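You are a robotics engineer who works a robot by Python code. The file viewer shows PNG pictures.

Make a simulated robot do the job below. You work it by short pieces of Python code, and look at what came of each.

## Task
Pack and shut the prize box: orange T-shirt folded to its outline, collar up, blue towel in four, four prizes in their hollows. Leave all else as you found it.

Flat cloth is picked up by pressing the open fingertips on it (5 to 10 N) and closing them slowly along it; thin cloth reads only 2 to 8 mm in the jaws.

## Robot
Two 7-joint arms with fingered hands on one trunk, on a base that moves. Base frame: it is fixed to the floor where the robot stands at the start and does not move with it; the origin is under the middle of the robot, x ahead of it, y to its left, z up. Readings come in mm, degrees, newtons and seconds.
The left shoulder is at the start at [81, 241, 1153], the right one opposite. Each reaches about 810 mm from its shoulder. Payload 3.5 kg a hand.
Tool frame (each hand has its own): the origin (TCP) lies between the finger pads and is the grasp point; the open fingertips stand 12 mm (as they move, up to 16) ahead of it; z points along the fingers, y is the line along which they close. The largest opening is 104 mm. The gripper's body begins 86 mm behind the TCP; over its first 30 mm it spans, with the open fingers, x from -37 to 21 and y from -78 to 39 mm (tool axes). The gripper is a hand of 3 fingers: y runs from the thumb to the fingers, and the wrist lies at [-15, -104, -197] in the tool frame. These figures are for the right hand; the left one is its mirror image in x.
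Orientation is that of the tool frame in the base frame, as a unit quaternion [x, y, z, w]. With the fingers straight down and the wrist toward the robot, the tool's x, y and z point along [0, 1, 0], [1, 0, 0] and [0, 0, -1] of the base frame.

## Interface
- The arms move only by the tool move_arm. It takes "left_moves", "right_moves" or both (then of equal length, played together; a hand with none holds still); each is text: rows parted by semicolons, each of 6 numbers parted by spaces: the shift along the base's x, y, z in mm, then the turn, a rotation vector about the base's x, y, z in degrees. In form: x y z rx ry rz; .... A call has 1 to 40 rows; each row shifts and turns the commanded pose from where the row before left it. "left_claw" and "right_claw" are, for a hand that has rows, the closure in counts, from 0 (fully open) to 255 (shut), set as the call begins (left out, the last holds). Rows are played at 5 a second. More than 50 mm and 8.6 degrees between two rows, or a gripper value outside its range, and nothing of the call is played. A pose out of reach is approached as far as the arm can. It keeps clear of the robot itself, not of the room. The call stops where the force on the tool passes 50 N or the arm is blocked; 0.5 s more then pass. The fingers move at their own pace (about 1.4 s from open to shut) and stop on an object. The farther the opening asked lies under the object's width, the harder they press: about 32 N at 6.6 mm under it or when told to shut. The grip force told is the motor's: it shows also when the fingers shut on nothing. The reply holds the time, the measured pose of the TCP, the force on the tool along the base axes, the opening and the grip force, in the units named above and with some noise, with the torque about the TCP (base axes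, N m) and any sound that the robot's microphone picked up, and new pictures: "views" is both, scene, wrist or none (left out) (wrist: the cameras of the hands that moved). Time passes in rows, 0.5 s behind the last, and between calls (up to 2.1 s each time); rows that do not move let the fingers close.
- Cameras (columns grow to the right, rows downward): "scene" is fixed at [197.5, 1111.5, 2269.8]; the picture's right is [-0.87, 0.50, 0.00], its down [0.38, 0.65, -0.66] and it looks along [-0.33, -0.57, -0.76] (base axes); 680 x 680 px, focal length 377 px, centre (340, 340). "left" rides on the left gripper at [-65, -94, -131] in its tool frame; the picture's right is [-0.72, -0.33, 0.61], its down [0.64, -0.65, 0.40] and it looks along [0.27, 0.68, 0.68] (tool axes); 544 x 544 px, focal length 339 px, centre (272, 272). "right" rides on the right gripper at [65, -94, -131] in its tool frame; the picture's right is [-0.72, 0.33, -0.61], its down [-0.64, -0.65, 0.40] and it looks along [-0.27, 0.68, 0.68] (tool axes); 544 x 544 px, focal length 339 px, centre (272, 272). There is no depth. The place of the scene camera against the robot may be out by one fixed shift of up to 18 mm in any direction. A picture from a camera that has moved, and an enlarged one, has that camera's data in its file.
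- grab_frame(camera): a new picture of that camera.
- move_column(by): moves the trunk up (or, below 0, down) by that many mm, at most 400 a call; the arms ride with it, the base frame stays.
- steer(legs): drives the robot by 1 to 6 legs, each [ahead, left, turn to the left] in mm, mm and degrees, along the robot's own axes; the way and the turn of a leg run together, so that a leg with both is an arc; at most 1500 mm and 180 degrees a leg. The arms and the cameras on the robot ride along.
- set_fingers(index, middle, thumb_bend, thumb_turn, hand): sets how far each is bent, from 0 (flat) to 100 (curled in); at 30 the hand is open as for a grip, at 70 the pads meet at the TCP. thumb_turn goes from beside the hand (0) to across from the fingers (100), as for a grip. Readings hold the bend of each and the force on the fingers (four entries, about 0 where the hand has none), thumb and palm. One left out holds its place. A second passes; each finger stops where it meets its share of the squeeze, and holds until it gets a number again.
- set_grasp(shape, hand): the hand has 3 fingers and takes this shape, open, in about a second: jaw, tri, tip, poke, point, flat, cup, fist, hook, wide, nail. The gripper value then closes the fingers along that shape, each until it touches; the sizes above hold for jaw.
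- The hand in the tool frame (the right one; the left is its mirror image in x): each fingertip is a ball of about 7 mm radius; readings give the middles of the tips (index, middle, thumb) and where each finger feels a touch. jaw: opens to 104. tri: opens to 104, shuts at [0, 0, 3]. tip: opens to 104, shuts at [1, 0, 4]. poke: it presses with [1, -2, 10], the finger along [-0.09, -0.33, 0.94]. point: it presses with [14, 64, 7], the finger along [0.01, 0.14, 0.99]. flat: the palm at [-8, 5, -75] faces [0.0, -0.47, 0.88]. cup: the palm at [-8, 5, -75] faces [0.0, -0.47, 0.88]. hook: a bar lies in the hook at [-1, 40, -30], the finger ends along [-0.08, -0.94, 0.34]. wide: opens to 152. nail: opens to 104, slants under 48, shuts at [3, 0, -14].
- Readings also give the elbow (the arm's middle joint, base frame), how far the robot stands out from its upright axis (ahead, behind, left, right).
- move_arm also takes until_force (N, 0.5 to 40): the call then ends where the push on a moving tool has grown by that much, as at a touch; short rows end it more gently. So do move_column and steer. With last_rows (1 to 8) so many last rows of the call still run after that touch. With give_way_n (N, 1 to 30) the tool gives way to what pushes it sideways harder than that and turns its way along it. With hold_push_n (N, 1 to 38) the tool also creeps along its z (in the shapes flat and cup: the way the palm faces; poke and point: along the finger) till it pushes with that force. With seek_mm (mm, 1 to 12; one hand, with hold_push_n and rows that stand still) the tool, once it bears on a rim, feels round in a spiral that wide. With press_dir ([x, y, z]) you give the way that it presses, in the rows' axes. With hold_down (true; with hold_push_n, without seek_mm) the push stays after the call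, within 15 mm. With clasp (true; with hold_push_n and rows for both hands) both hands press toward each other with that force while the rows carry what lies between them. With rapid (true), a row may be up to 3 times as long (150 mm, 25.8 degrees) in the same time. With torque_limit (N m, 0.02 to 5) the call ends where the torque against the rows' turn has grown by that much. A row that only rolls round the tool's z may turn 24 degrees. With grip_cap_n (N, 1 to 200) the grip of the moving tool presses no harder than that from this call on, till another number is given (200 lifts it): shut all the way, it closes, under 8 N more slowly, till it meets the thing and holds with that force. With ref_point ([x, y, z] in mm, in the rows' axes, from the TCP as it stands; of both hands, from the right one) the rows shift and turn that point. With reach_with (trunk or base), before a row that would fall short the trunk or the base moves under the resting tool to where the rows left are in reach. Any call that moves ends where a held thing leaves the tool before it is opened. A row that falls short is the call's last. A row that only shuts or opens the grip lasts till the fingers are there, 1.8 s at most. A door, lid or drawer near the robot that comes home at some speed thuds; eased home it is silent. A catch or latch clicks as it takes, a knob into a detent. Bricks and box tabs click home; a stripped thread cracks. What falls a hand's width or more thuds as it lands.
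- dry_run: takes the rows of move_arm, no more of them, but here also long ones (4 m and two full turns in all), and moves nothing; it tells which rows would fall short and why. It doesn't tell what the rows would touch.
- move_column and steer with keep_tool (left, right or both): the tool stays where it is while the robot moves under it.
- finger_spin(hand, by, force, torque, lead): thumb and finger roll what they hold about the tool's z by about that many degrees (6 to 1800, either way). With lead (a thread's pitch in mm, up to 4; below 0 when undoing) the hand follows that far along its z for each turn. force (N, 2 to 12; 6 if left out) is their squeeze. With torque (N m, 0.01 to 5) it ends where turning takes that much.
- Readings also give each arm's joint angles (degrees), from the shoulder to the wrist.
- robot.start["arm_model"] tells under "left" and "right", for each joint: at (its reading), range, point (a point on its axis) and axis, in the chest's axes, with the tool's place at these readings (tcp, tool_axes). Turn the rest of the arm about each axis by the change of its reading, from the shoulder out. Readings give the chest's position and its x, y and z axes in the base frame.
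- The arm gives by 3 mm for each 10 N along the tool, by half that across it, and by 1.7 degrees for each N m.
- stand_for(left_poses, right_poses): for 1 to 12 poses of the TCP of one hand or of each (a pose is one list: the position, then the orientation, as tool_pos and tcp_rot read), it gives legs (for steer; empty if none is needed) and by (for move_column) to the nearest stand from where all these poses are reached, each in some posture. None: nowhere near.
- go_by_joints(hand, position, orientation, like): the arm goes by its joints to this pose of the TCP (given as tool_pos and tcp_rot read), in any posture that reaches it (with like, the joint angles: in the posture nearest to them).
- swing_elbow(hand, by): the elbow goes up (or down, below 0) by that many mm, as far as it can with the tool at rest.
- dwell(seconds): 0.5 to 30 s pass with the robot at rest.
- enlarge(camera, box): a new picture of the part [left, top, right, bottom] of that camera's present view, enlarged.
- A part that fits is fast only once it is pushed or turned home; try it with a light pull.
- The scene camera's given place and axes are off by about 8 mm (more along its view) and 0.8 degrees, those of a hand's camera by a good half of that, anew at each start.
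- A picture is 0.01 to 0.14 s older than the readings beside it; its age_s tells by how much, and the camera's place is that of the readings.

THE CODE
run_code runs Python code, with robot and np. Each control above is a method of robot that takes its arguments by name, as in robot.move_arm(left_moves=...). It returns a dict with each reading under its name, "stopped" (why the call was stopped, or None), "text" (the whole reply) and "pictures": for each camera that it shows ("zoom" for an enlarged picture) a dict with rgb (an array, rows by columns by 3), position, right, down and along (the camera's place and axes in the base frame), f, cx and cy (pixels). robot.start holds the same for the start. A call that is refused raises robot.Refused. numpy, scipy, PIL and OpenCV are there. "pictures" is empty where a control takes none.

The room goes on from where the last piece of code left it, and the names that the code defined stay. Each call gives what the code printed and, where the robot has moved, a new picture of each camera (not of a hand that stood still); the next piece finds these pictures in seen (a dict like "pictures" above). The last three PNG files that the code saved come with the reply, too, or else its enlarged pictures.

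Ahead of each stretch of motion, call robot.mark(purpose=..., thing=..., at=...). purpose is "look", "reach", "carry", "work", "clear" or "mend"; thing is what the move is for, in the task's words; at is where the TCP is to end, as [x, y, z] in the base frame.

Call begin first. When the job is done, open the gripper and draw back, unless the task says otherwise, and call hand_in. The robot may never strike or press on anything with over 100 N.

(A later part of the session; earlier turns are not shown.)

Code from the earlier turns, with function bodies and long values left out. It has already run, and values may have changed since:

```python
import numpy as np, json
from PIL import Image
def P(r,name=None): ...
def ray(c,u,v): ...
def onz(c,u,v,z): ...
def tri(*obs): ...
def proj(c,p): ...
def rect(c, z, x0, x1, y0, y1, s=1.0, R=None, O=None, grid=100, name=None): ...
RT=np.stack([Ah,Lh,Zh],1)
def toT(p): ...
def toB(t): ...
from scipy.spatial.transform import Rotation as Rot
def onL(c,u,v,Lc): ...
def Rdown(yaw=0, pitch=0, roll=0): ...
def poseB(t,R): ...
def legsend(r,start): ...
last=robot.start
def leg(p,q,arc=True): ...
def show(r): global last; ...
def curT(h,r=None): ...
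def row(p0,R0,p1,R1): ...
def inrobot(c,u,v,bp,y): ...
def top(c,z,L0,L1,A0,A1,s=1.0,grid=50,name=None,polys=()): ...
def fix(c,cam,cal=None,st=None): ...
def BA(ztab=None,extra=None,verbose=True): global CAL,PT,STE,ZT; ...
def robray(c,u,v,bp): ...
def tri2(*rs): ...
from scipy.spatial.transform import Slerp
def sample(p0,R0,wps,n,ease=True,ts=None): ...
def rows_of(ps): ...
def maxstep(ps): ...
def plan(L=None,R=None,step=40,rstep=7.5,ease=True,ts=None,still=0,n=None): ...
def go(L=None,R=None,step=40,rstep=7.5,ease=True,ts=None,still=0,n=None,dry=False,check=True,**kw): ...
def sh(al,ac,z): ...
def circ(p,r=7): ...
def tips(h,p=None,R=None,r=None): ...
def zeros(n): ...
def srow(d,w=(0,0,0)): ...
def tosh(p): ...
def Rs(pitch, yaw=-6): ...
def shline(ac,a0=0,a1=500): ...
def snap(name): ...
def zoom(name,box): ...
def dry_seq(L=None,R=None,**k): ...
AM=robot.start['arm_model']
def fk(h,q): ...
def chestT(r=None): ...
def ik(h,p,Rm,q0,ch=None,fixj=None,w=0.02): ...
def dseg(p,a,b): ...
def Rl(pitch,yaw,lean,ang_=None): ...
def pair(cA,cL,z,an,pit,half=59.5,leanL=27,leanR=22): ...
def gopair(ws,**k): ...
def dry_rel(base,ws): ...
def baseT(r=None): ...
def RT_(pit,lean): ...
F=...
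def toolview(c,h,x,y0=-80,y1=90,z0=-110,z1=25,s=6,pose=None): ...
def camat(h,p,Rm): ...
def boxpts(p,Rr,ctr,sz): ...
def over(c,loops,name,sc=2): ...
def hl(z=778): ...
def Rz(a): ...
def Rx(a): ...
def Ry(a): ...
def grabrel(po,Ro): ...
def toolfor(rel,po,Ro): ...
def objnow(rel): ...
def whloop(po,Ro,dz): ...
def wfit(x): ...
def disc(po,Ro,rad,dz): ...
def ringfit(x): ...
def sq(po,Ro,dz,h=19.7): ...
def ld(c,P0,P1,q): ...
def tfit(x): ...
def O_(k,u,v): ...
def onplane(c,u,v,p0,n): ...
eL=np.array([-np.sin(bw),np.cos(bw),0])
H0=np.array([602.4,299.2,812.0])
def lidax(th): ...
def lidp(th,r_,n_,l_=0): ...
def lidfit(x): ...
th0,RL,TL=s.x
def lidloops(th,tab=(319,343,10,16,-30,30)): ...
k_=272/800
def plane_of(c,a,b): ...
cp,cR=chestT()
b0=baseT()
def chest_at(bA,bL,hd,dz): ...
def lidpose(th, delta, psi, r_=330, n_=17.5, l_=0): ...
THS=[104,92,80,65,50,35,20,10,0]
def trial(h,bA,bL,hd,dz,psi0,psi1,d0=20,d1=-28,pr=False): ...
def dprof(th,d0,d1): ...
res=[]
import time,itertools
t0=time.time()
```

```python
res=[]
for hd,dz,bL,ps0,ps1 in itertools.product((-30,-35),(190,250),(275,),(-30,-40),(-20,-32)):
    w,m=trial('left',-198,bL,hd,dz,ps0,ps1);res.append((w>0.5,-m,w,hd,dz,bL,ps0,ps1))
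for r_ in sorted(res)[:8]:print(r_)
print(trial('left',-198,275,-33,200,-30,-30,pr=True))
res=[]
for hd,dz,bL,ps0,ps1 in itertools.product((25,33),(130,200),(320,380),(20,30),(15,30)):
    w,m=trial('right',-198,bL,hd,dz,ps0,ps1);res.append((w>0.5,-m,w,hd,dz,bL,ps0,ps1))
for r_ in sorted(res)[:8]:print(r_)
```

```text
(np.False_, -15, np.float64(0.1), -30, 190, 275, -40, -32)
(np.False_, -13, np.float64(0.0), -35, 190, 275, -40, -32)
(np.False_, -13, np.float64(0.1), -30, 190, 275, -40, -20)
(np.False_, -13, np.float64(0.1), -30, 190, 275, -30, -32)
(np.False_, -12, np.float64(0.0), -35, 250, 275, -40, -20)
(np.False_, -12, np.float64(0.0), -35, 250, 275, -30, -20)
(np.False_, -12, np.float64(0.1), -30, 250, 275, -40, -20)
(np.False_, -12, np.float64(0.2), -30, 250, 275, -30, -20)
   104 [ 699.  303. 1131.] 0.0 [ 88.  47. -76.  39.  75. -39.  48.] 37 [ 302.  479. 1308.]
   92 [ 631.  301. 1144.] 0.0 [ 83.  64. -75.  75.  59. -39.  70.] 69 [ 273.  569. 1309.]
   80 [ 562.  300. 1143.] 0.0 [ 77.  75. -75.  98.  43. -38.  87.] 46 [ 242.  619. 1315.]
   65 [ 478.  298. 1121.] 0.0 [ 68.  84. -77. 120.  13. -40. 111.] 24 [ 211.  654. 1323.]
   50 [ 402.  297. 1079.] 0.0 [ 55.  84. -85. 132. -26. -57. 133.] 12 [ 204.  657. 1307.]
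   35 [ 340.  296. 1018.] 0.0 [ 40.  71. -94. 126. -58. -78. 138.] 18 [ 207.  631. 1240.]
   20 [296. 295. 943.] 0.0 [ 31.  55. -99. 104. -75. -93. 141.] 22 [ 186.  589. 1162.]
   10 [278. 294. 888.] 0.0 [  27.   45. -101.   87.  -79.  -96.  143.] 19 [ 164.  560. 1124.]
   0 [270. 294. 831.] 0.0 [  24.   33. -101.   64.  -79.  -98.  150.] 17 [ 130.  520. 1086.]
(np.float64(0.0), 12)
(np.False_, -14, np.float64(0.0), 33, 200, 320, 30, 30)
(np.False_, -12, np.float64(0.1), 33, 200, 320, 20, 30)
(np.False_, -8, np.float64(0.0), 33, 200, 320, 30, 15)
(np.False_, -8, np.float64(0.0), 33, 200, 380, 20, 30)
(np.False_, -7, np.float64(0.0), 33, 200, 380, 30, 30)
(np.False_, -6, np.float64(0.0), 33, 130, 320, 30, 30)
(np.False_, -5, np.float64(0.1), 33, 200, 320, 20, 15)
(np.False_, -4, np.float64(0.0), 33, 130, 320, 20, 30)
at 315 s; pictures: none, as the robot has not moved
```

```python
ST=(-198,280,-33,200)
def emu(p,Rm,st=ST):
    Rh=Rz(b0[2]-st[2]);return Rh@(np.array(p)-[st[0],st[1],st[3]])+[b0[0],b0[1],0],Rh@Rm
def arcpose(th,psi=-30,r_=331): return lidpose(th,dprof(th,20,-28),psi,r_)
p0,R0=arcpose(104)
seq=[(p0-R0[:,2]*50+[-60,20,0],R0),(p0-R0[:,2]*45,R0)]+[arcpose(t) for t in(104,96,88,80,72,64,56,48,40,32,24,16,8,0)]
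pe,Re=seq[-1];seq+=[(pe-Re[:,2]*40,Re)]
dry_seq(L=[emu(*s_) for s_ in seq])
print(np.round([s_[0] for s_ in seq],0))
```

```text
every row is in reach
[[ 632.  346. 1176.]
 [ 692.  324. 1171.]
 [ 699.  303. 1132.]
 [ 654.  302. 1142.]
 [ 608.  301. 1146.]
 [ 561.  300. 1144.]
 [ 516.  299. 1135.]
 [ 472.  298. 1120.]
 [ 431.  297. 1099.]
 [ 392.  297. 1072.]
 [ 358.  296. 1041.]
 [ 329.  295. 1004.]
 [ 305.  295.  965.]
 [ 287.  295.  922.]
 [ 275.  294.  877.]
 [ 269.  294.  831.]
 [ 238.  311.  850.]]
at 315 s; pictures: scene
```

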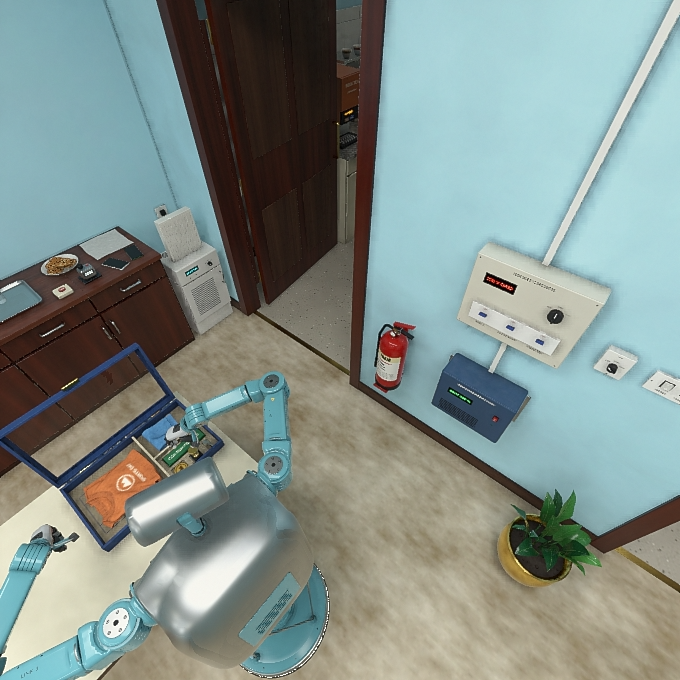

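```python
robot.mark(purpose='reach',thing='lid of the prize box',at=list(toB(p0)))
r=robot.move_column(by=200);show(r)
r=robot.steer(legs=[leg(baseT(),np.array([-198,283,-33.]))]);show(r)
print(curT('left'))
```

```text
t 318.2 stop None base [-191.4  288.6   -0.2] chest [-175.9  290.  1353.1] travel [-446.0, 308.0]
  left [ 301.5  598.6 1163.9] F [-0.   0.5  0.5] w 19.3 gf 0.1 ff [0.1, 0.0, 0.0, 0.0, 0.0, 0.1] j [62.6, 62.8, -51.4, 114.2, 56.5, -79.2, 44.8] elb [  -7.2  786.9 1287.4]
  right [ 329.7  156.9 1105.1] F [ 0.2 -1.1  0.4] w 51.9 gf 0.2 ff [0.0, 0.0, 0.0, 0.0, 0.1, 0.1] j [68.7, 40.7, -67.0, 99.0, 64.8, -63.0, 14.7] elb [  75.5 -126.  1263.1]
t 320.6 stop None base [-196.7  285.6  -33.6] chest [-185.   276.1 1354.9] travel [-447.0, 307.0]
  left [ 383.   269.7 1165. ] F [-0.4 -0.7 -0.5] w 19.3 gf 0.0 ff [0.0, 0.1, 0.0, 0.1, 0.1, 0.1] j [62.7, 62.9, -51.4, 114.3, 56.5, -79.2, 44.9] elb [ 226.8  603.9 1290.5]
  right [ 164.  -113.5 1104.3] F [ 0.3 -0.6 -0.2] w 51.9 gf 0.0 ff [0.0, 0.0, 0.1, 0.0, 0.0, 0.0] j [68.8, 40.7, -67.1, 99.1, 64.8, -63.0, 14.8] elb [-211.4 -207.3 1265.3]
(array([ 383. ,  269.7, 1165. ]), array([[ 0.6,  0.8, -0. ],
       [ 0.8, -0.6, -0. ],
       [-0. ,  0. , -1. ]]))
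at 321 s; pictures: scene, right, left
```

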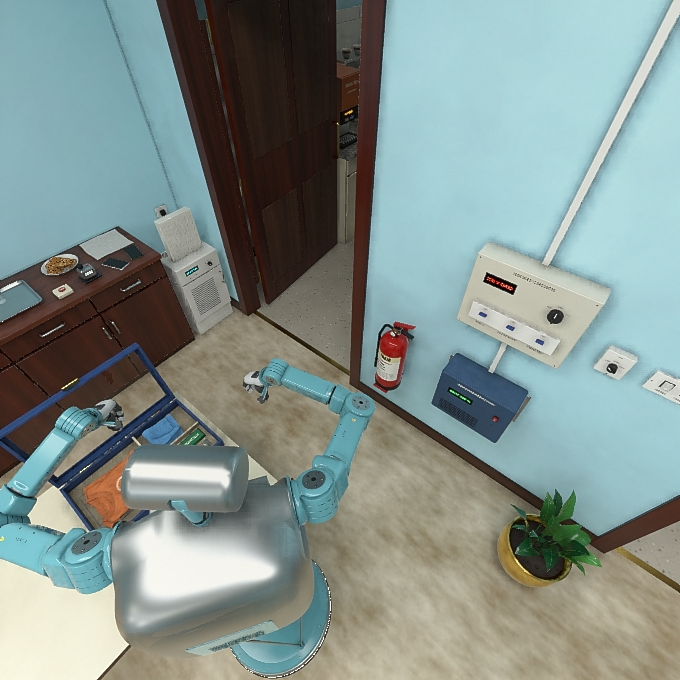

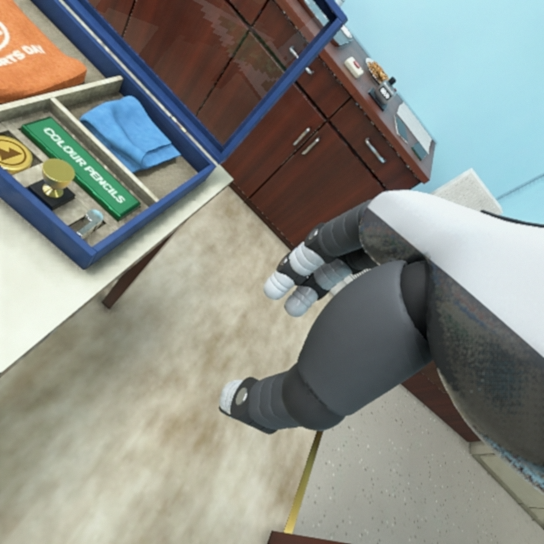

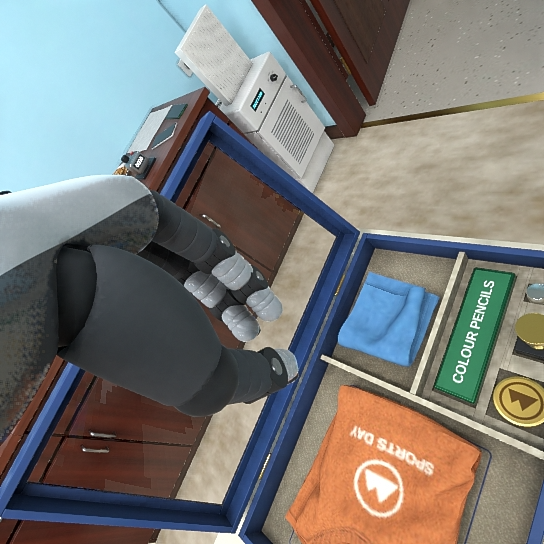

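```python
F['n0']=snap('left');F['n1']=snap('right')
cp,cR=chestT();b0=baseT();print(cR.round(3))
print(trial('left',b0[0],b0[1],b0[2],0,-30,-30,pr=True))
p0,R0=arcpose(104)
seq=[(p0-R0[:,2]*50+[-60,20,0],R0),(p0-R0[:,2]*40,R0)]+[arcpose(t) for t in(104,96,88,80,72,64,56,48,40,32,24,16,8,0)]
dry_seq(L=seq)
for ps,d0 in((-30,25),(-40,20),(-40,25),(-35,22)):print(ps,d0,trial('left',b0[0],b0[1],b0[2],0,ps,-30,d0))
for hd in(-38,-42):print(hd,trial('left',b0[0],b0[1],hd,0,-35,-30))
```

```text
[[ 0.8  0.6  0. ]
 [-0.6  0.8 -0. ]
 [-0.   0.   1. ]]
   104 [ 699.  303. 1131.] 23.4 [ 81.  30. -47.  11.  60. -37.  29.] 9 [ 263.  426. 1319.]
   92 [ 631.  301. 1144.] 0.0 [ 65.  48. -47.  57.  53. -46.  52.] 55 [ 249.  530. 1271.]
   80 [ 562.  300. 1143.] 0.0 [ 51.  61. -45.  85.  44. -45.  69.] 59 [ 220.  600. 1261.]
   65 [ 478.  298. 1121.] 0.0 [ 33.  70. -40. 109.  22. -43.  90.] 35 [ 185.  652. 1262.]
   50 [ 402.  297. 1079.] 0.0 [ 11.  69. -36. 122. -16. -49. 111.] 22 [ 152.  673. 1237.]
   35 [ 340.  296. 1018.] 0.0 [ -1.  59. -44. 119. -57. -57. 124.] 25 [ 111.  666. 1181.]
   20 [296. 295. 943.] 0.0 [ -1.  47. -56.  98. -87. -67. 138.] 34 [  78.  634. 1129.]
   10 [278. 294. 888.] 0.0 [  0.  39. -61.  82. -96. -71. 144.] 28 [  63.  602. 1102.]
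   0 [270. 294. 831.] 0.0 [   5.   27.  -65.   57. -103.  -77.  153.] 19 [  48.  549. 1075.]
(np.float64(23.4), 9)
left hand would fall short: row 2, 3 (row 2: the arm is stretched; short by 19.0 mm and 0.0 degrees; another posture of the arm reaches the last pose; with reach_with the robot looks for a place from which the rows are in reach)
-30 25 (np.float64(12.3), 9)
-40 20 (np.float64(19.4), 9)
-40 25 (np.float64(8.5), 9)
-35 22 (np.float64(16.8), 9)
-38 (np.float64(8.5), 10)
-42 (np.float64(0.1), 17)
at 321 s; pictures: scene
```

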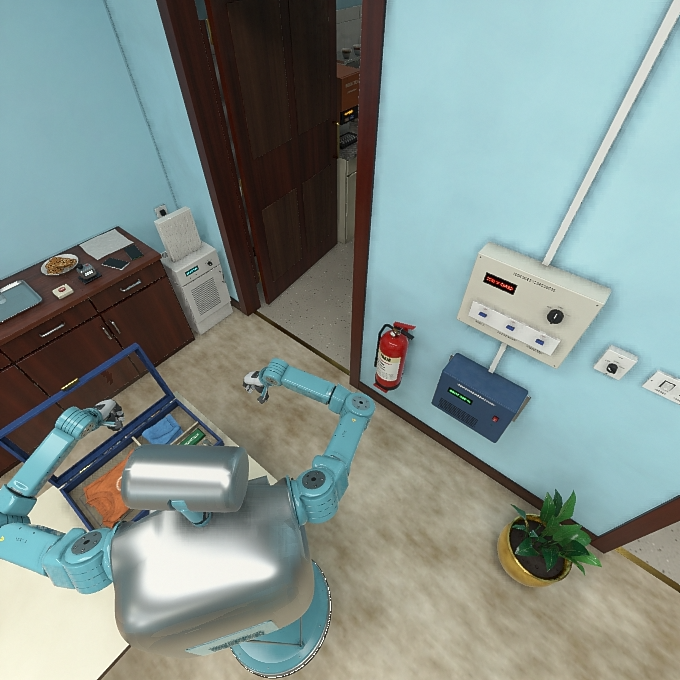

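```python
for hd,bA,ps0,ps1 in((-46,-195,-30,-30),(-46,-195,-25,-25),(-46,-190,-25,-30),(-48,-195,-25,-35)):
    print(hd,bA,ps0,ps1,trial('left',bA,b0[1],hd,0,ps0,ps1))
trial('left',-195,b0[1],-46,0,-30,-30,pr=True)
ST=(-195,b0[1],-46,0)
dry_seq(L=[emu(*s_,st=ST) for s_ in seq])
```

```text
-46 -195 -30 -30 (np.float64(0.0), 14)
-46 -195 -25 -25 (np.float64(0.0), 12)
-46 -190 -25 -30 (np.float64(0.0), 12)
-48 -195 -25 -35 (np.float64(0.0), 11)
   104 [ 699.  303. 1131.] 0.0 [ 66.  55. -42.  36.  60. -44.  40.] 34 [ 295.  461. 1291.]
   92 [ 631.  301. 1144.] 0.0 [ 49.  74. -44.  74.  58. -41.  66.] 70 [ 267.  561. 1299.]
   80 [ 562.  300. 1143.] 0.0 [ 40.  88. -50.  97.  42. -33.  93.] 47 [ 241.  612. 1341.]
   65 [ 478.  298. 1121.] 0.0 [ 41.  97. -66. 118.   4. -37. 129.] 26 [ 219.  636. 1372.]
   50 [ 402.  297. 1079.] 0.0 [ 32.  94. -77. 130. -30. -61. 146.] 14 [ 226.  630. 1350.]
   35 [ 340.  296. 1018.] 0.0 [ 21.  77. -85. 124. -55. -85. 145.] 20 [ 231.  603. 1265.]
   20 [296. 295. 943.] 0.0 [ 14.  58. -90. 102. -71. -98. 144.] 17 [ 201.  566. 1174.]
   10 [278. 294. 888.] 0.0 [  12.   47.  -92.   85.  -74. -100.  146.] 15 [ 173.  540. 1132.]
   0 [270. 294. 831.] 0.0 [  10.   35.  -92.   61.  -74. -100.  153.] 15 [ 133.  504. 1092.]
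every row is in reach
at 321 s; pictures: scene
```

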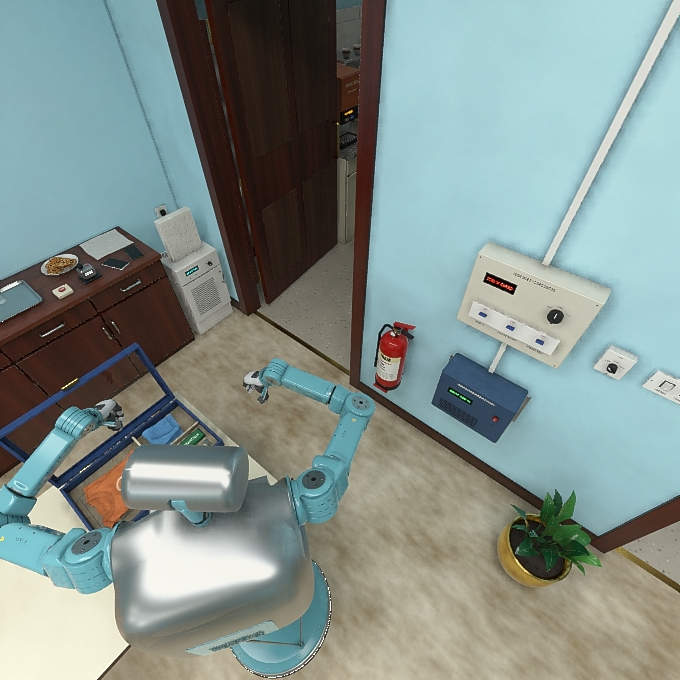

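```python
r=robot.steer(legs=[leg(baseT(),np.array([-195,b0[1],-46.]))]);show(r)
r=robot.set_grasp(shape='tip',hand='left');show(r)
print(r['left_fingertips'],r['left_bend'])
pre=p0-R0[:,2]*42+[-8,0,0]
p,Rl_=curT('left')
r=go(L=[(np.array([560,290,1188.]),Slerp([0,1],Rot.from_matrix([Rl_,R0]))(.8).as_matrix()),(pre,R0)],step=42,left_claw=140)
print(r['left_fingertips'],tips('left'))
F['n2']=snap('left');F['n3']=zoom('left',[190,240,410,460])
over(F['n3'],lidloops(th0,(319,335,15,20,-28,28)),'a.png')
F['n4']=zoom('scene',[40,355,110,425]);Image.fromarray(F['n4']['rgb']).save('b.png')
print(toT(F['n3']['position']))
```

```text
t 322.1 stop None base [-196.1  281.1  -45.7] chest [-186.3  273.7 1353.1] travel [-447.0, 307.0]
  left [ 368.8  147.7 1164.9] F [-0.4 -0.3 -0.4] w 18.7 gf 0.0 ff [0.0, 0.0, 0.0, 0.1, 0.0, 0.0] j [62.7, 62.9, -51.4, 114.3, 56.5, -79.2, 44.9] elb [ 287.4  502.4 1291.2]
  right [  72.6 -181.7 1105.1] F [ 0.1 -0.3 -0.7] w 51.9 gf 0.0 ff [0.0, 0.1, 0.0, 0.0, 0.0, 0.0] j [68.8, 40.7, -67.1, 99.1, 64.8, -63.0, 14.8] elb [-310.  -194.6 1264.4]
t 323.0 stop None base [-196.   281.2  -45.7] chest [-186.   274.  1353.1] travel [-447.0, 307.0]
  left [ 369.   147.9 1164.8] F [ 0.5 -0.1 -0.3] w 95.7 gf 0.1 ff [0.0, 0.0, 0.0, 0.0, 0.0, 0.1] j [62.7, 62.9, -51.4, 114.3, 56.5, -79.2, 44.9] elb [ 287.4  502.4 1291.2]
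  right [  72.6 -181.5 1105.3] F [-0.2  0.2  0.3] w 51.9 gf 0.1 ff [0.0, 0.0, 0.0, 0.0, 0.0, 0.1] j [68.8, 40.7, -67.1, 99.1, 64.8, -63.0, 14.8] elb [-310.  -194.6 1264.4]
[[-0.6, 56.1, 3.4], [8.5, -3.2, -45.1], [0.4, -57.7, 2.1]] [31.0, 91.0, 33.0, 98.0]
t 326.7 stop None base [-196.   281.2  -45.7] chest [-186.8  273.9 1351.8] travel [-447.0, 307.0]
  left [ 685.   323.5 1170.2] F [ 0.4 -1.3 -0.3] w 46.1 gf 0.0 ff [0.1, 0.0, 0.1, 0.0, 0.0, 0.0] j [65.4, 62.7, -43.0, 48.9, 61.1, -50.0, 46.7] elb [ 289.2  503.3 1297.9]
  right [  72.8 -181.5 1105.3] F [-0.3  0.1 -0.4] w 51.9 gf 0.1 ff [0.1, 0.0, 0.1, 0.0, 0.0, 0.1] j [68.9, 40.8, -67.0, 99.1, 64.8, -63.1, 14.8] elb [-310.  -194.6 1264.4]
[[-0.4, 30.1, 4.5], [8.5, -4.2, -46.6], [-0.5, -31.0, 2.8]] [array([ 715.2,  326.8, 1168.3]), array([ 673. ,  351.8, 1206.5]), array([ 655.1,  315.9, 1166.1])]
[ 586.4  305.3 1304.3]
at 327 s; pictures: scene, right, left, a.png, b.png
```

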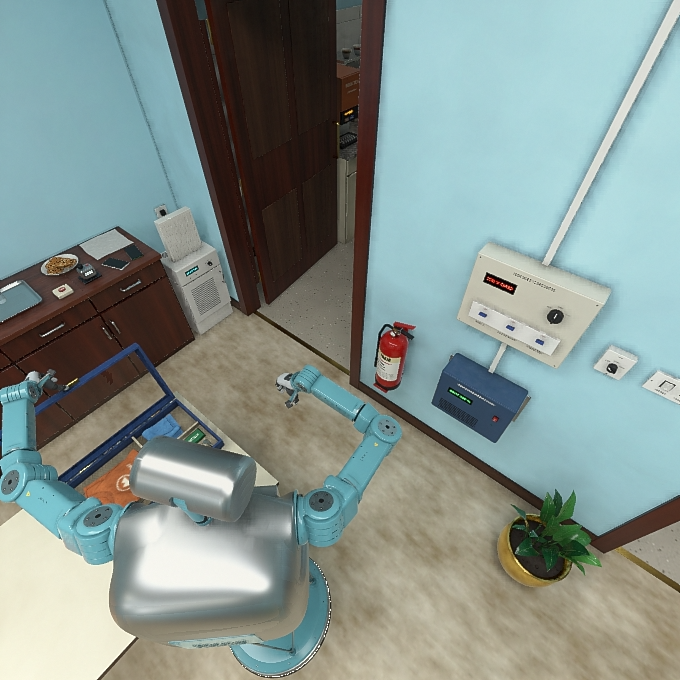

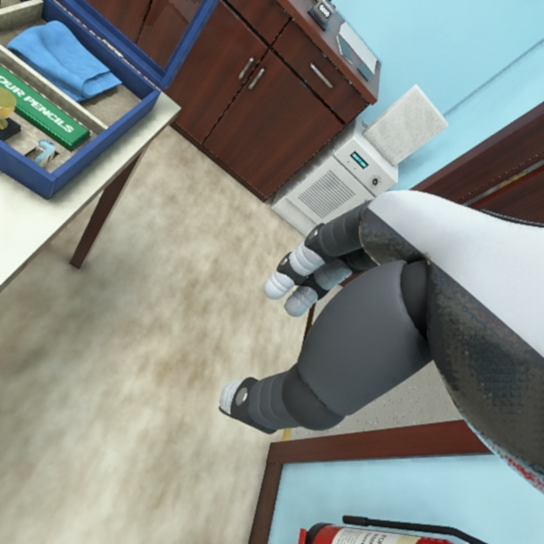

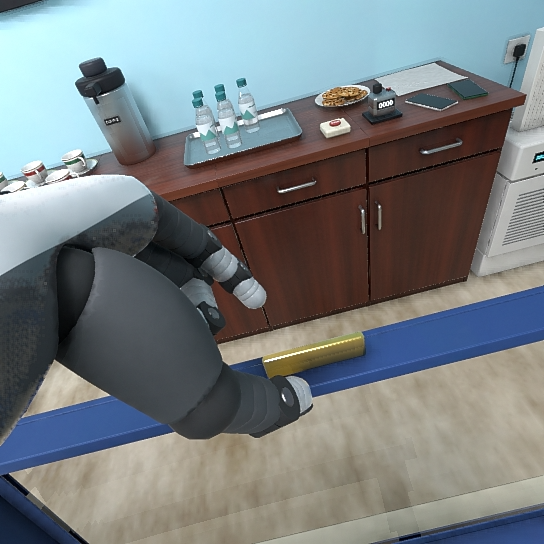

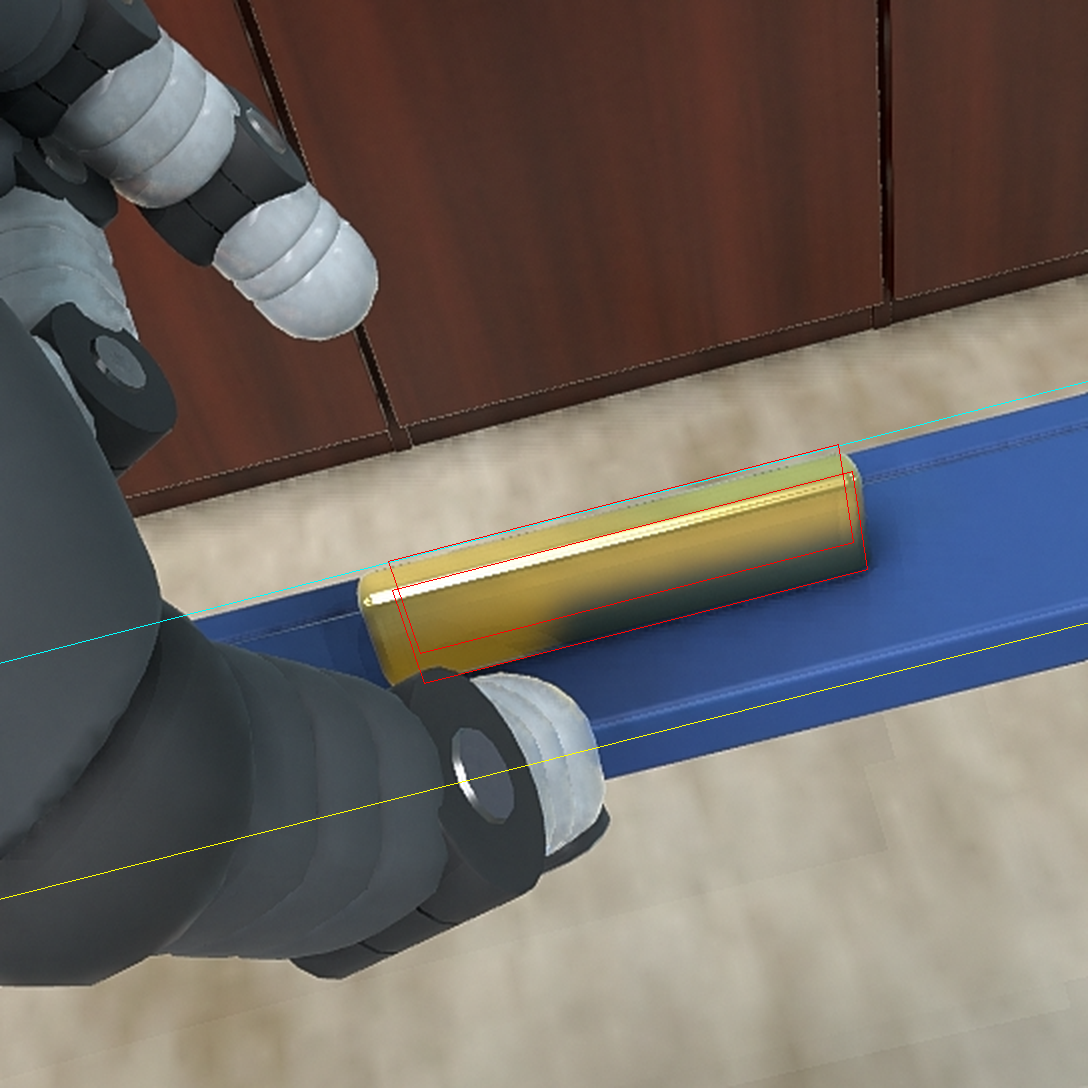

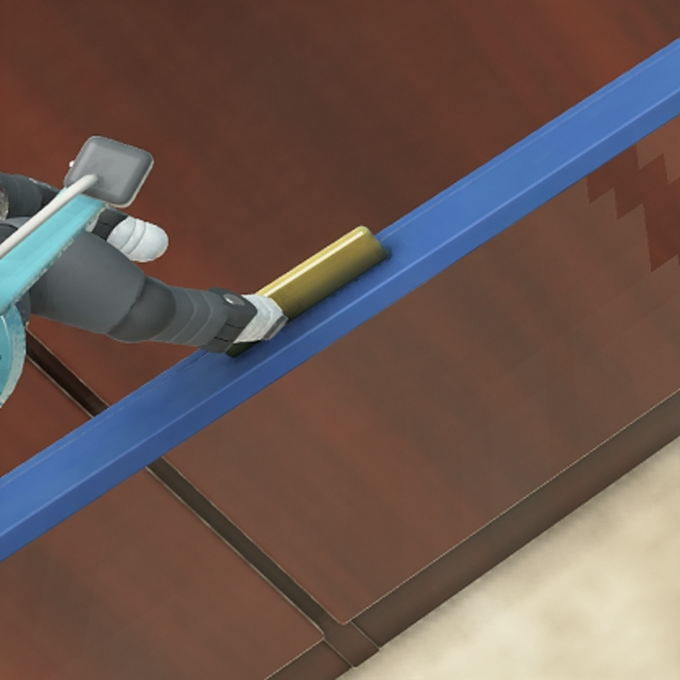

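```python
TH0=104.45
def dprof2(th): return np.interp(th,[0,5,10,22,60,85,TH0],[-27,-20,-15,-12,-8,5,18])
def arc2(th,r_=330,psi=-30,n_=15.0,l_=1.5):
    er,en=lidax(th);Rm=Rot.from_rotvec(np.radians(psi)*en).as_matrix()@Rs(90-th+dprof2(th),1.15)
    return lidp(th,r_,n_,l_)-Rm@np.array([-0.5,-0.5,3.6]),Rm
def inlid(q,th):
    er,en=lidax(th);d=np.array(q)-H0;return np.array([d@er,d@en,d@eL]).round(1)
dry_seq(L=[arc2(t) for t in(TH0,96,88,80,72,64,56,48,40,32,24,16,10,5,0,-1)])
p1,R1=arc2(TH0);er,en=lidax(TH0)
r=go(L=[(p1-R1[:,2]*14+en*1.5,R1),(p1,R1)],n=6,left_claw=180,until_force=4)
print([inlid(t,TH0) for t in tips('left')],[l for l in r['text'].split('\n') if 'touch' in l])
F['n5']=zoom('left',[190,240,410,460]);over(F['n5'],lidloops(TH0,(319,335,12.2,17.8,-28.5,31.5)),'a.png')
```

```text
every row is in reach
t 329.0 stop None base [-196.   281.2  -45.7] chest [-186.9  275.3 1351.6] travel [-447.0, 307.0]
  left [ 699.   305.8 1131.2] F [-0.6  1.4  2.9] w 32.1 gf 0.1 ff [0.0, 0.0, 0.1, 0.1, 3.3, 0.1] j [71.0, 52.1, -42.2, 28.6, 62.8, -45.7, 33.7] elb [ 297.5  447.7 1297.8]
  right [  74.1 -180.5 1105.3] F [ 1.   0.2 -0.4] w 51.9 gf 0.1 ff [0.0, 0.0, 0.1, 0.1, 0.0, 0.0] j [68.9, 40.8, -67.0, 99.1, 64.8, -63.1, 14.8] elb [-310.  -194.6 1264.4]
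[array([336.5,  35.8,   6.8]), array([366.1,  -4.6,  33.4]), array([324.1,  -6.6,  -0.6])] ['left_touch: [-, -, [1.6, -21.4, 7.7]]']
at 329 s; pictures: scene, left, a.png
```

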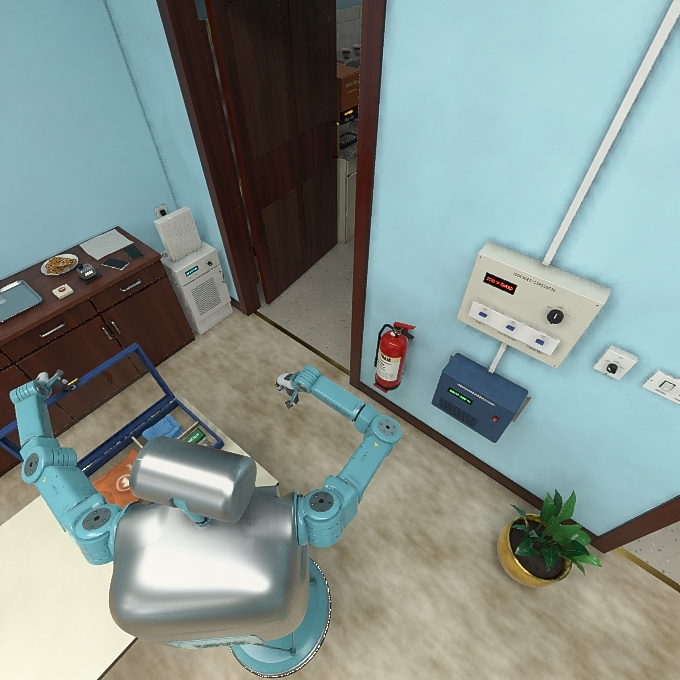

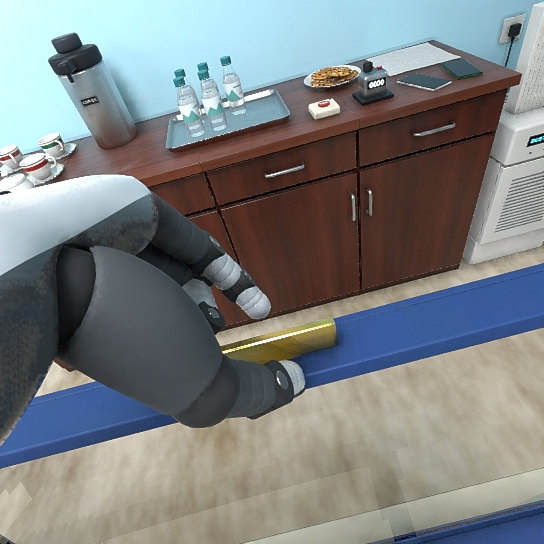

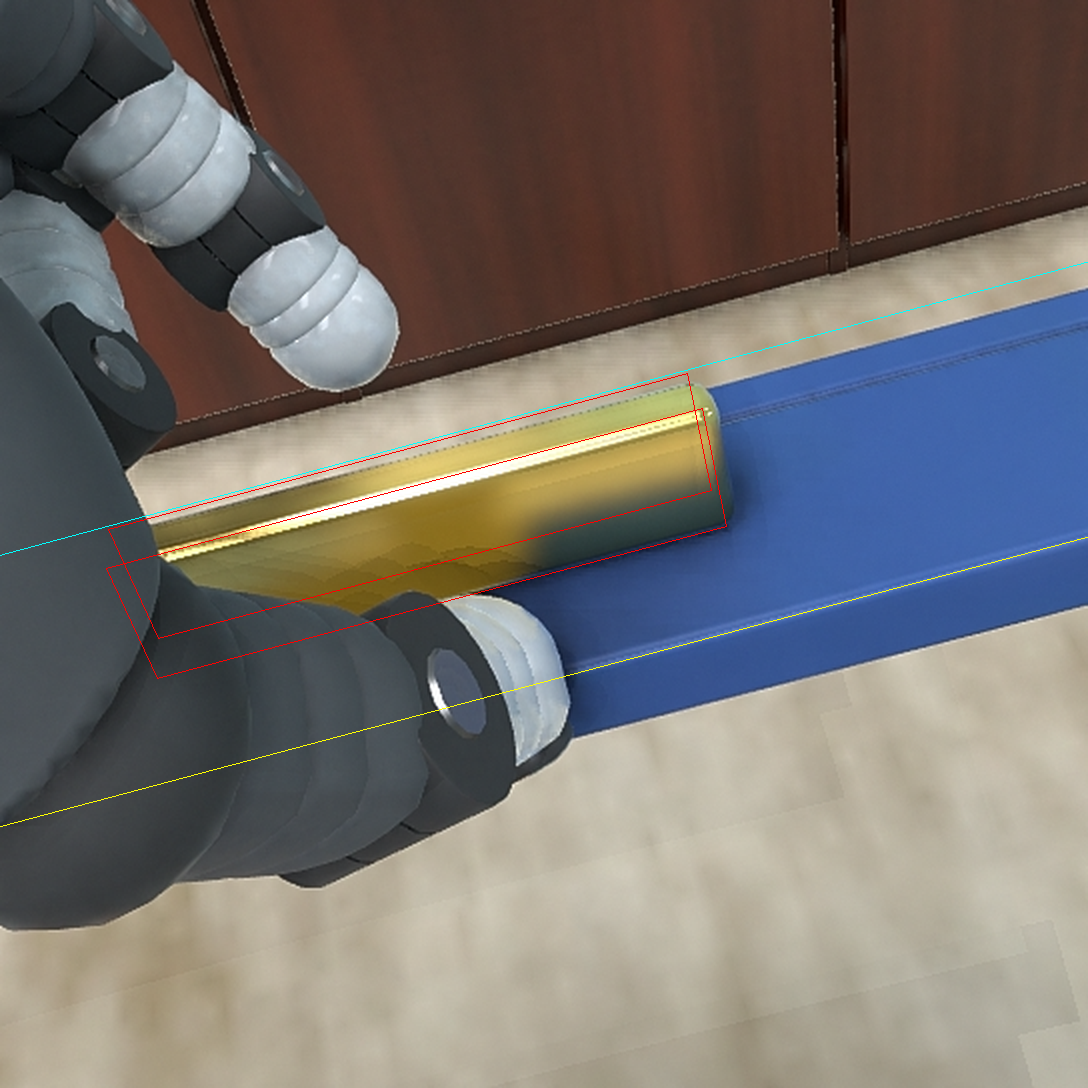

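```python
p,Rl_=curT('left');print(inlid(p+Rl_@np.array([1.6,-21.4,7.7]),TH0))
r=go(L=[(p+er*2.0-en*1.5,None)],n=1,still=4,left_claw=255,grip_cap_n=20)
def lidstate(th):
    p,Rm=curT('left');t=[l for l in last['text'].split('\n') if 'left_touch' in l]
    print('tips',[inlid(q,th) for q in tips('left')[::2]],t)
    import re
    for m in re.findall(r'\[([-\d\., ]+)\]',t[0]) if t else []:
        try:print('  touch',inlid(p+Rm@np.array([float(x) for x in m.split(',')]),th))
        except Exception:pass
    er,en=lidax(th);f=RT.T@np.array(last['left_force']);print('  F r,n,l',np.round([f@er,f@en,f@eL],1))
lidstate(TH0)
F['n5']=zoom('left',[190,240,410,460]);over(F['n5'],[],'a.png')
F['n4']=zoom('scene',[45,360,95,410]);Image.fromarray(F['n4']['rgb']).save('b.png')
```

```text
[320.3  -3.8  -1.1]
t 330.5 stop None base [-196.   281.2  -45.7] chest [-186.7  275.  1351.5] travel [-447.0, 307.0]
  left [ 696.8  305.2 1132.9] F [-1.   0.2  3.9] w 7.0 gf 12.3 ff [0.6, 0.0, 0.0, 0.1, 5.1, 0.1] j [70.5, 52.7, -42.3, 30.2, 62.6, -46.1, 34.9] elb [ 295.4  449.8 1296.9]
  right [  74.1 -180.7 1105.1] F [0.1 0.9 0.4] w 51.9 gf 0.1 ff [0.0, 0.1, 0.0, 0.1, 0.0, 0.0] j [68.9, 40.8, -67.0, 99.1, 64.8, -63.1, 14.8] elb [-310.  -194.6 1264.4]
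tips [array([332.2,  20.1,   1.3]), array([327.2,  -5.3,  -1.6])] ['left_touch: [[-1.1, 0.9, 2.3], -, [3.4, -19.2, 10.4]]']
  touch [333.2  13.    2.2]
  touch [318.9  -3.5  -1. ]
  F r,n,l [ 3.5 -1.9  0.2]
at 331 s; pictures: scene, left, a.png, b.png
```

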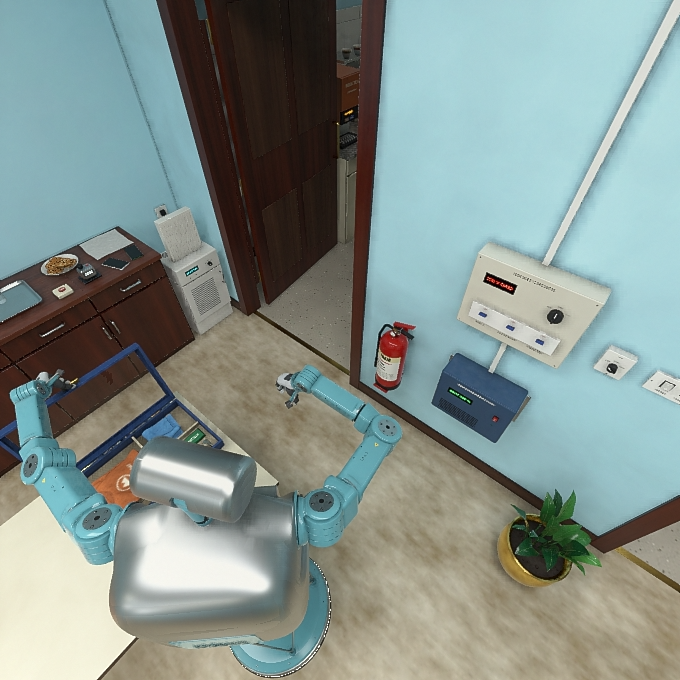

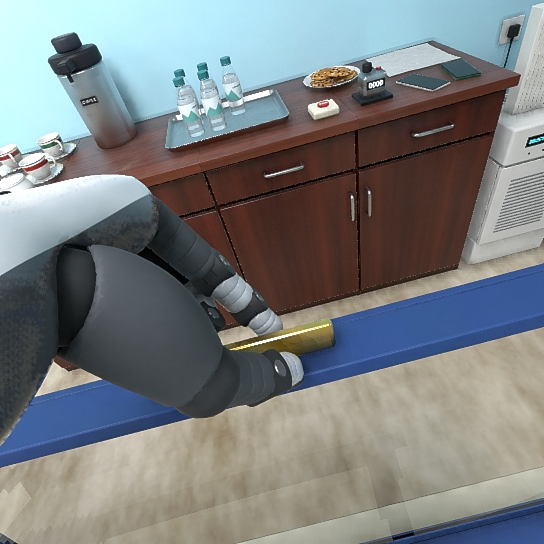

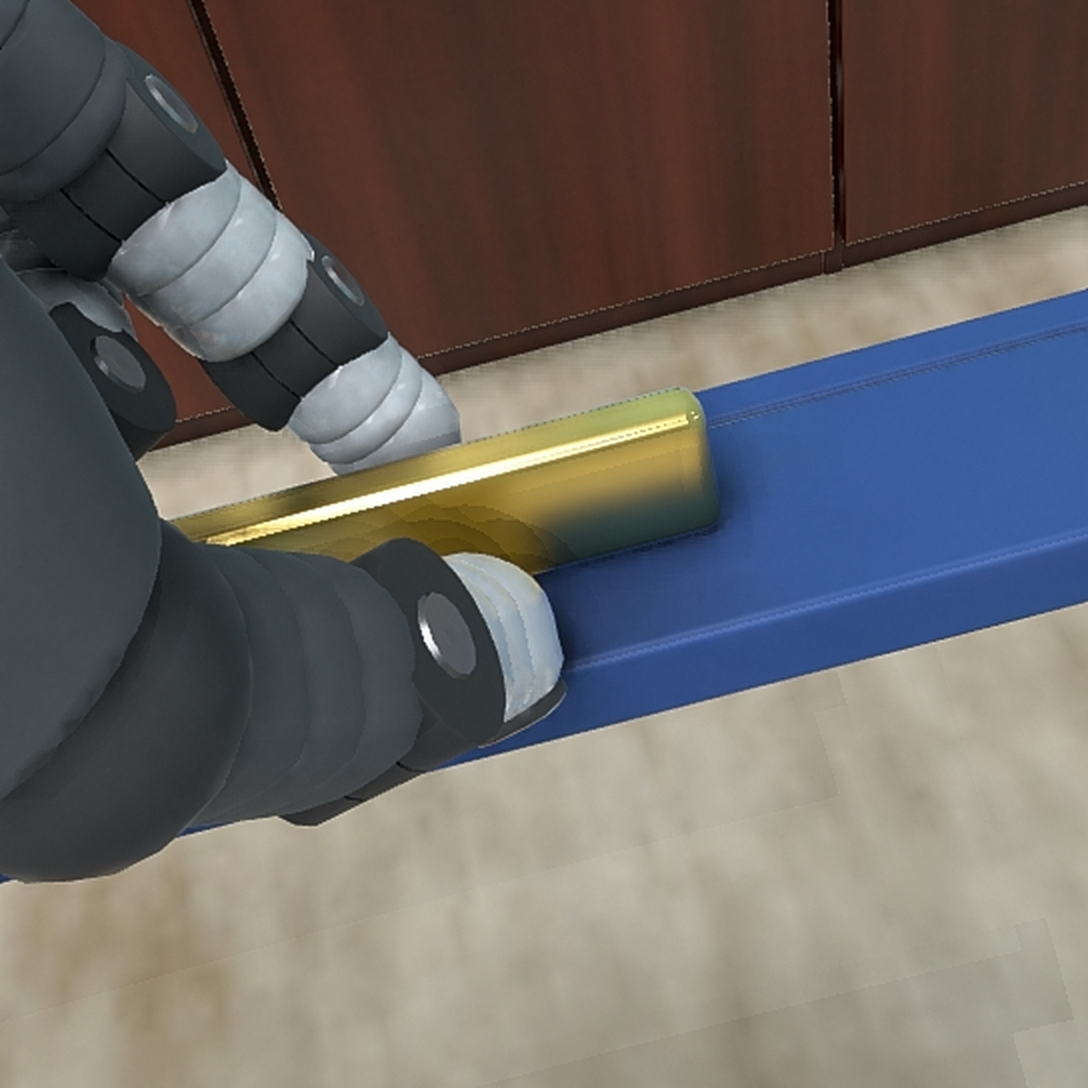

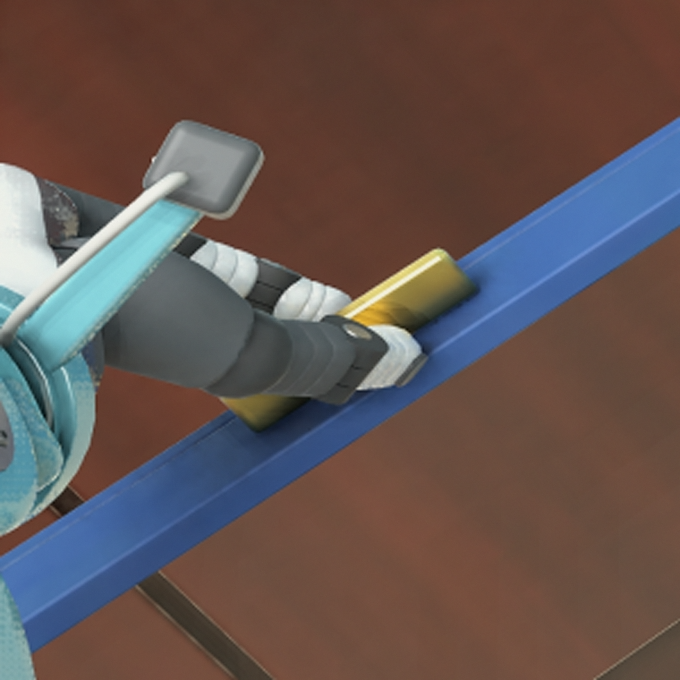

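```python
TH0=103.65
def dprof2(th): return np.interp(th,[0,5,10,22,60,80,92,TH0],[-27,-20,-15,-12,-8,-2,5,17.2])
p,Rl_=curT('left');print(inlid(p+Rl_@np.array([-0.5,-0.5,3.6]),TH0))
robot.mark(purpose='work',thing='lid of the prize box',at=list(toB(arc2(0)[0])))
def arcmove(ths,r_=330.5,n_=15,l_=1.5,**kw):
    W_=[arc2(t,r_=r_,n_=n_,l_=l_) for t in ths]
    return go(L=W_,n=len(W_),ts=np.linspace(0,1,len(W_)+1),ease=False,**kw)
r=arcmove([103,101.5,99.3,96.5,93.5,90.5,88,86.5,86])
lidstate(86)
F['n5']=zoom('left',[190,240,410,460]);over(F['n5'],lidloops(86,(319,335,12.2,17.8,-28.5,31.5)),'a.png')
```

```text
[331.3  16.7   1.9]
t 332.7 stop None base [-196.   281.2  -45.7] chest [-186.1  272.9 1351.4] travel [-447.0, 307.0]
  left [ 596.5  302.2 1142.8] F [-0.3 -2.   0.8] w 4.4 gf 20.3 ff [17.1, 0.0, 0.0, 0.0, 16.9, 0.1] j [42.2, 78.7, -40.0, 81.3, 63.7, -41.1, 63.6] elb [ 256.7  584.4 1306.2]
  right [  72.9 -181.3 1105.3] F [-0.7 -0.6 -0.7] w 51.9 gf 0.0 ff [0.0, 0.0, 0.0, 0.0, 0.0, 0.1] j [68.9, 40.8, -67.0, 99.1, 64.8, -63.1, 14.8] elb [-310.  -194.6 1264.4]
tips [array([329. ,  19.4,  -0.9]), array([328.6,  -0.3,  -0.1])] ['left_touch: [[-1.8, -1.6, 3.3], -, [4.0, -19.9, 11.0]]']
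  touch [328.4  15.7  -0.1]
  touch [318.6  -2.4   0.8]
  F r,n,l [ 0.8 -0.3 -2. ]
at 333 s; pictures: scene, left, a.png
```

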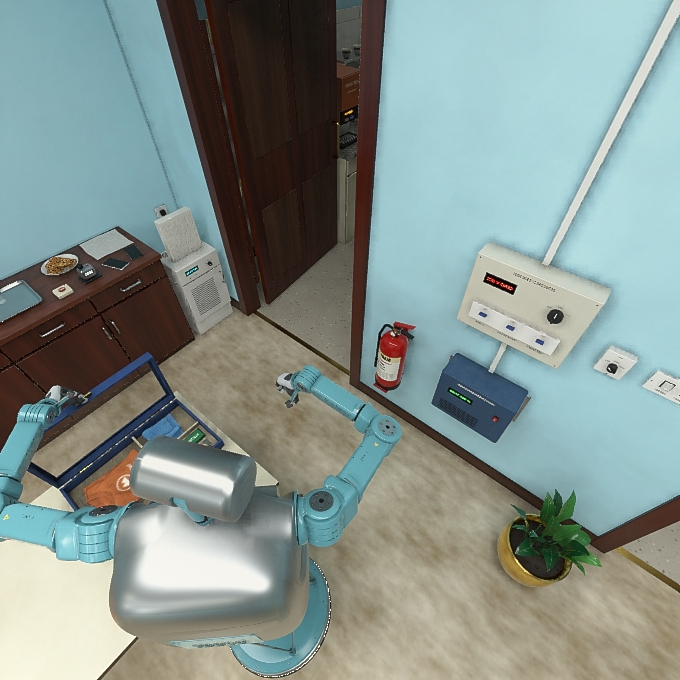

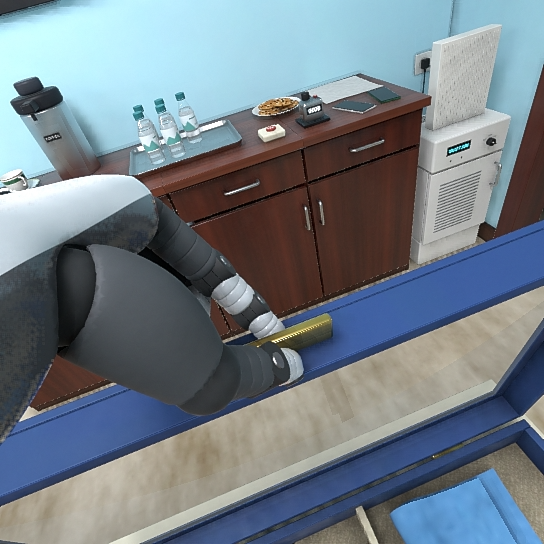

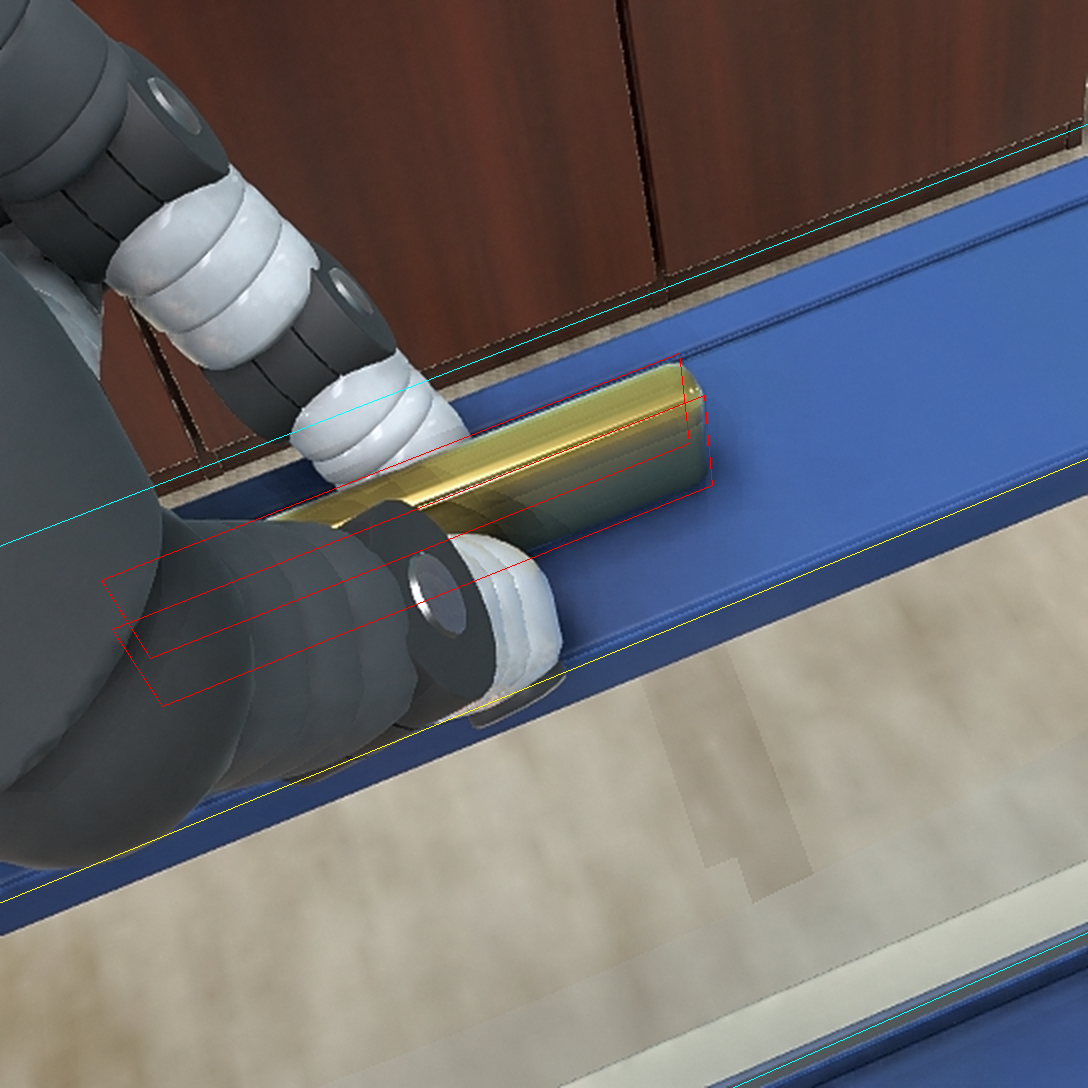

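```python
def dprof2(th): return np.interp(th,[0,5,10,22,60,76,86,92,TH0],[-27,-20,-15,-12,-11,-11,1.5,5,17.2])
r=arcmove([85.3,83.5,81,78.5,76.8,76],r_=331.3,grip_cap_n=8)
lidstate(76)
F['n5']=zoom('left',[190,240,410,460]);over(F['n5'],lidloops(76,(319,335,12.2,17.8,-28.5,31.5)),'a.png')
```

```text
t 334.4 stop None base [-196.   281.2  -45.7] chest [-184.7  274.6 1351.3] travel [-447.0, 307.0]
  left [ 538.6  303.3 1140.4] F [ 0.9  0.  -3.3] w 4.4 gf 8.0 ff [6.1, 0.1, 0.1, 0.1, 6.1, 0.1] j [34.9, 89.9, -42.7, 95.6, 66.2, -33.3, 69.1] elb [ 233.9  617.9 1344.3]
  right [  73.5 -181.  1105.3] F [-0.8  0.1 -0.9] w 51.9 gf 0.1 ff [0.0, 0.0, 0.0, 0.1, 0.1, 0.1] j [68.9, 40.8, -67.0, 99.1, 64.8, -63.1, 14.8] elb [-310.  -194.6 1264.4]
tips [array([331.6,  21.2,   0.1]), array([334.4,   4.4,   3.8])] ['left_touch: [[-2.7, -1.4, 5.3], -, [-0.6, -8.1, 1.0]]']
  touch [331.1  15.2   0.6]
  touch [334.8   9.5   5.2]
  F r,n,l [-3.4  0.  -0. ]
at 334 s; pictures: scene, left, a.png
```

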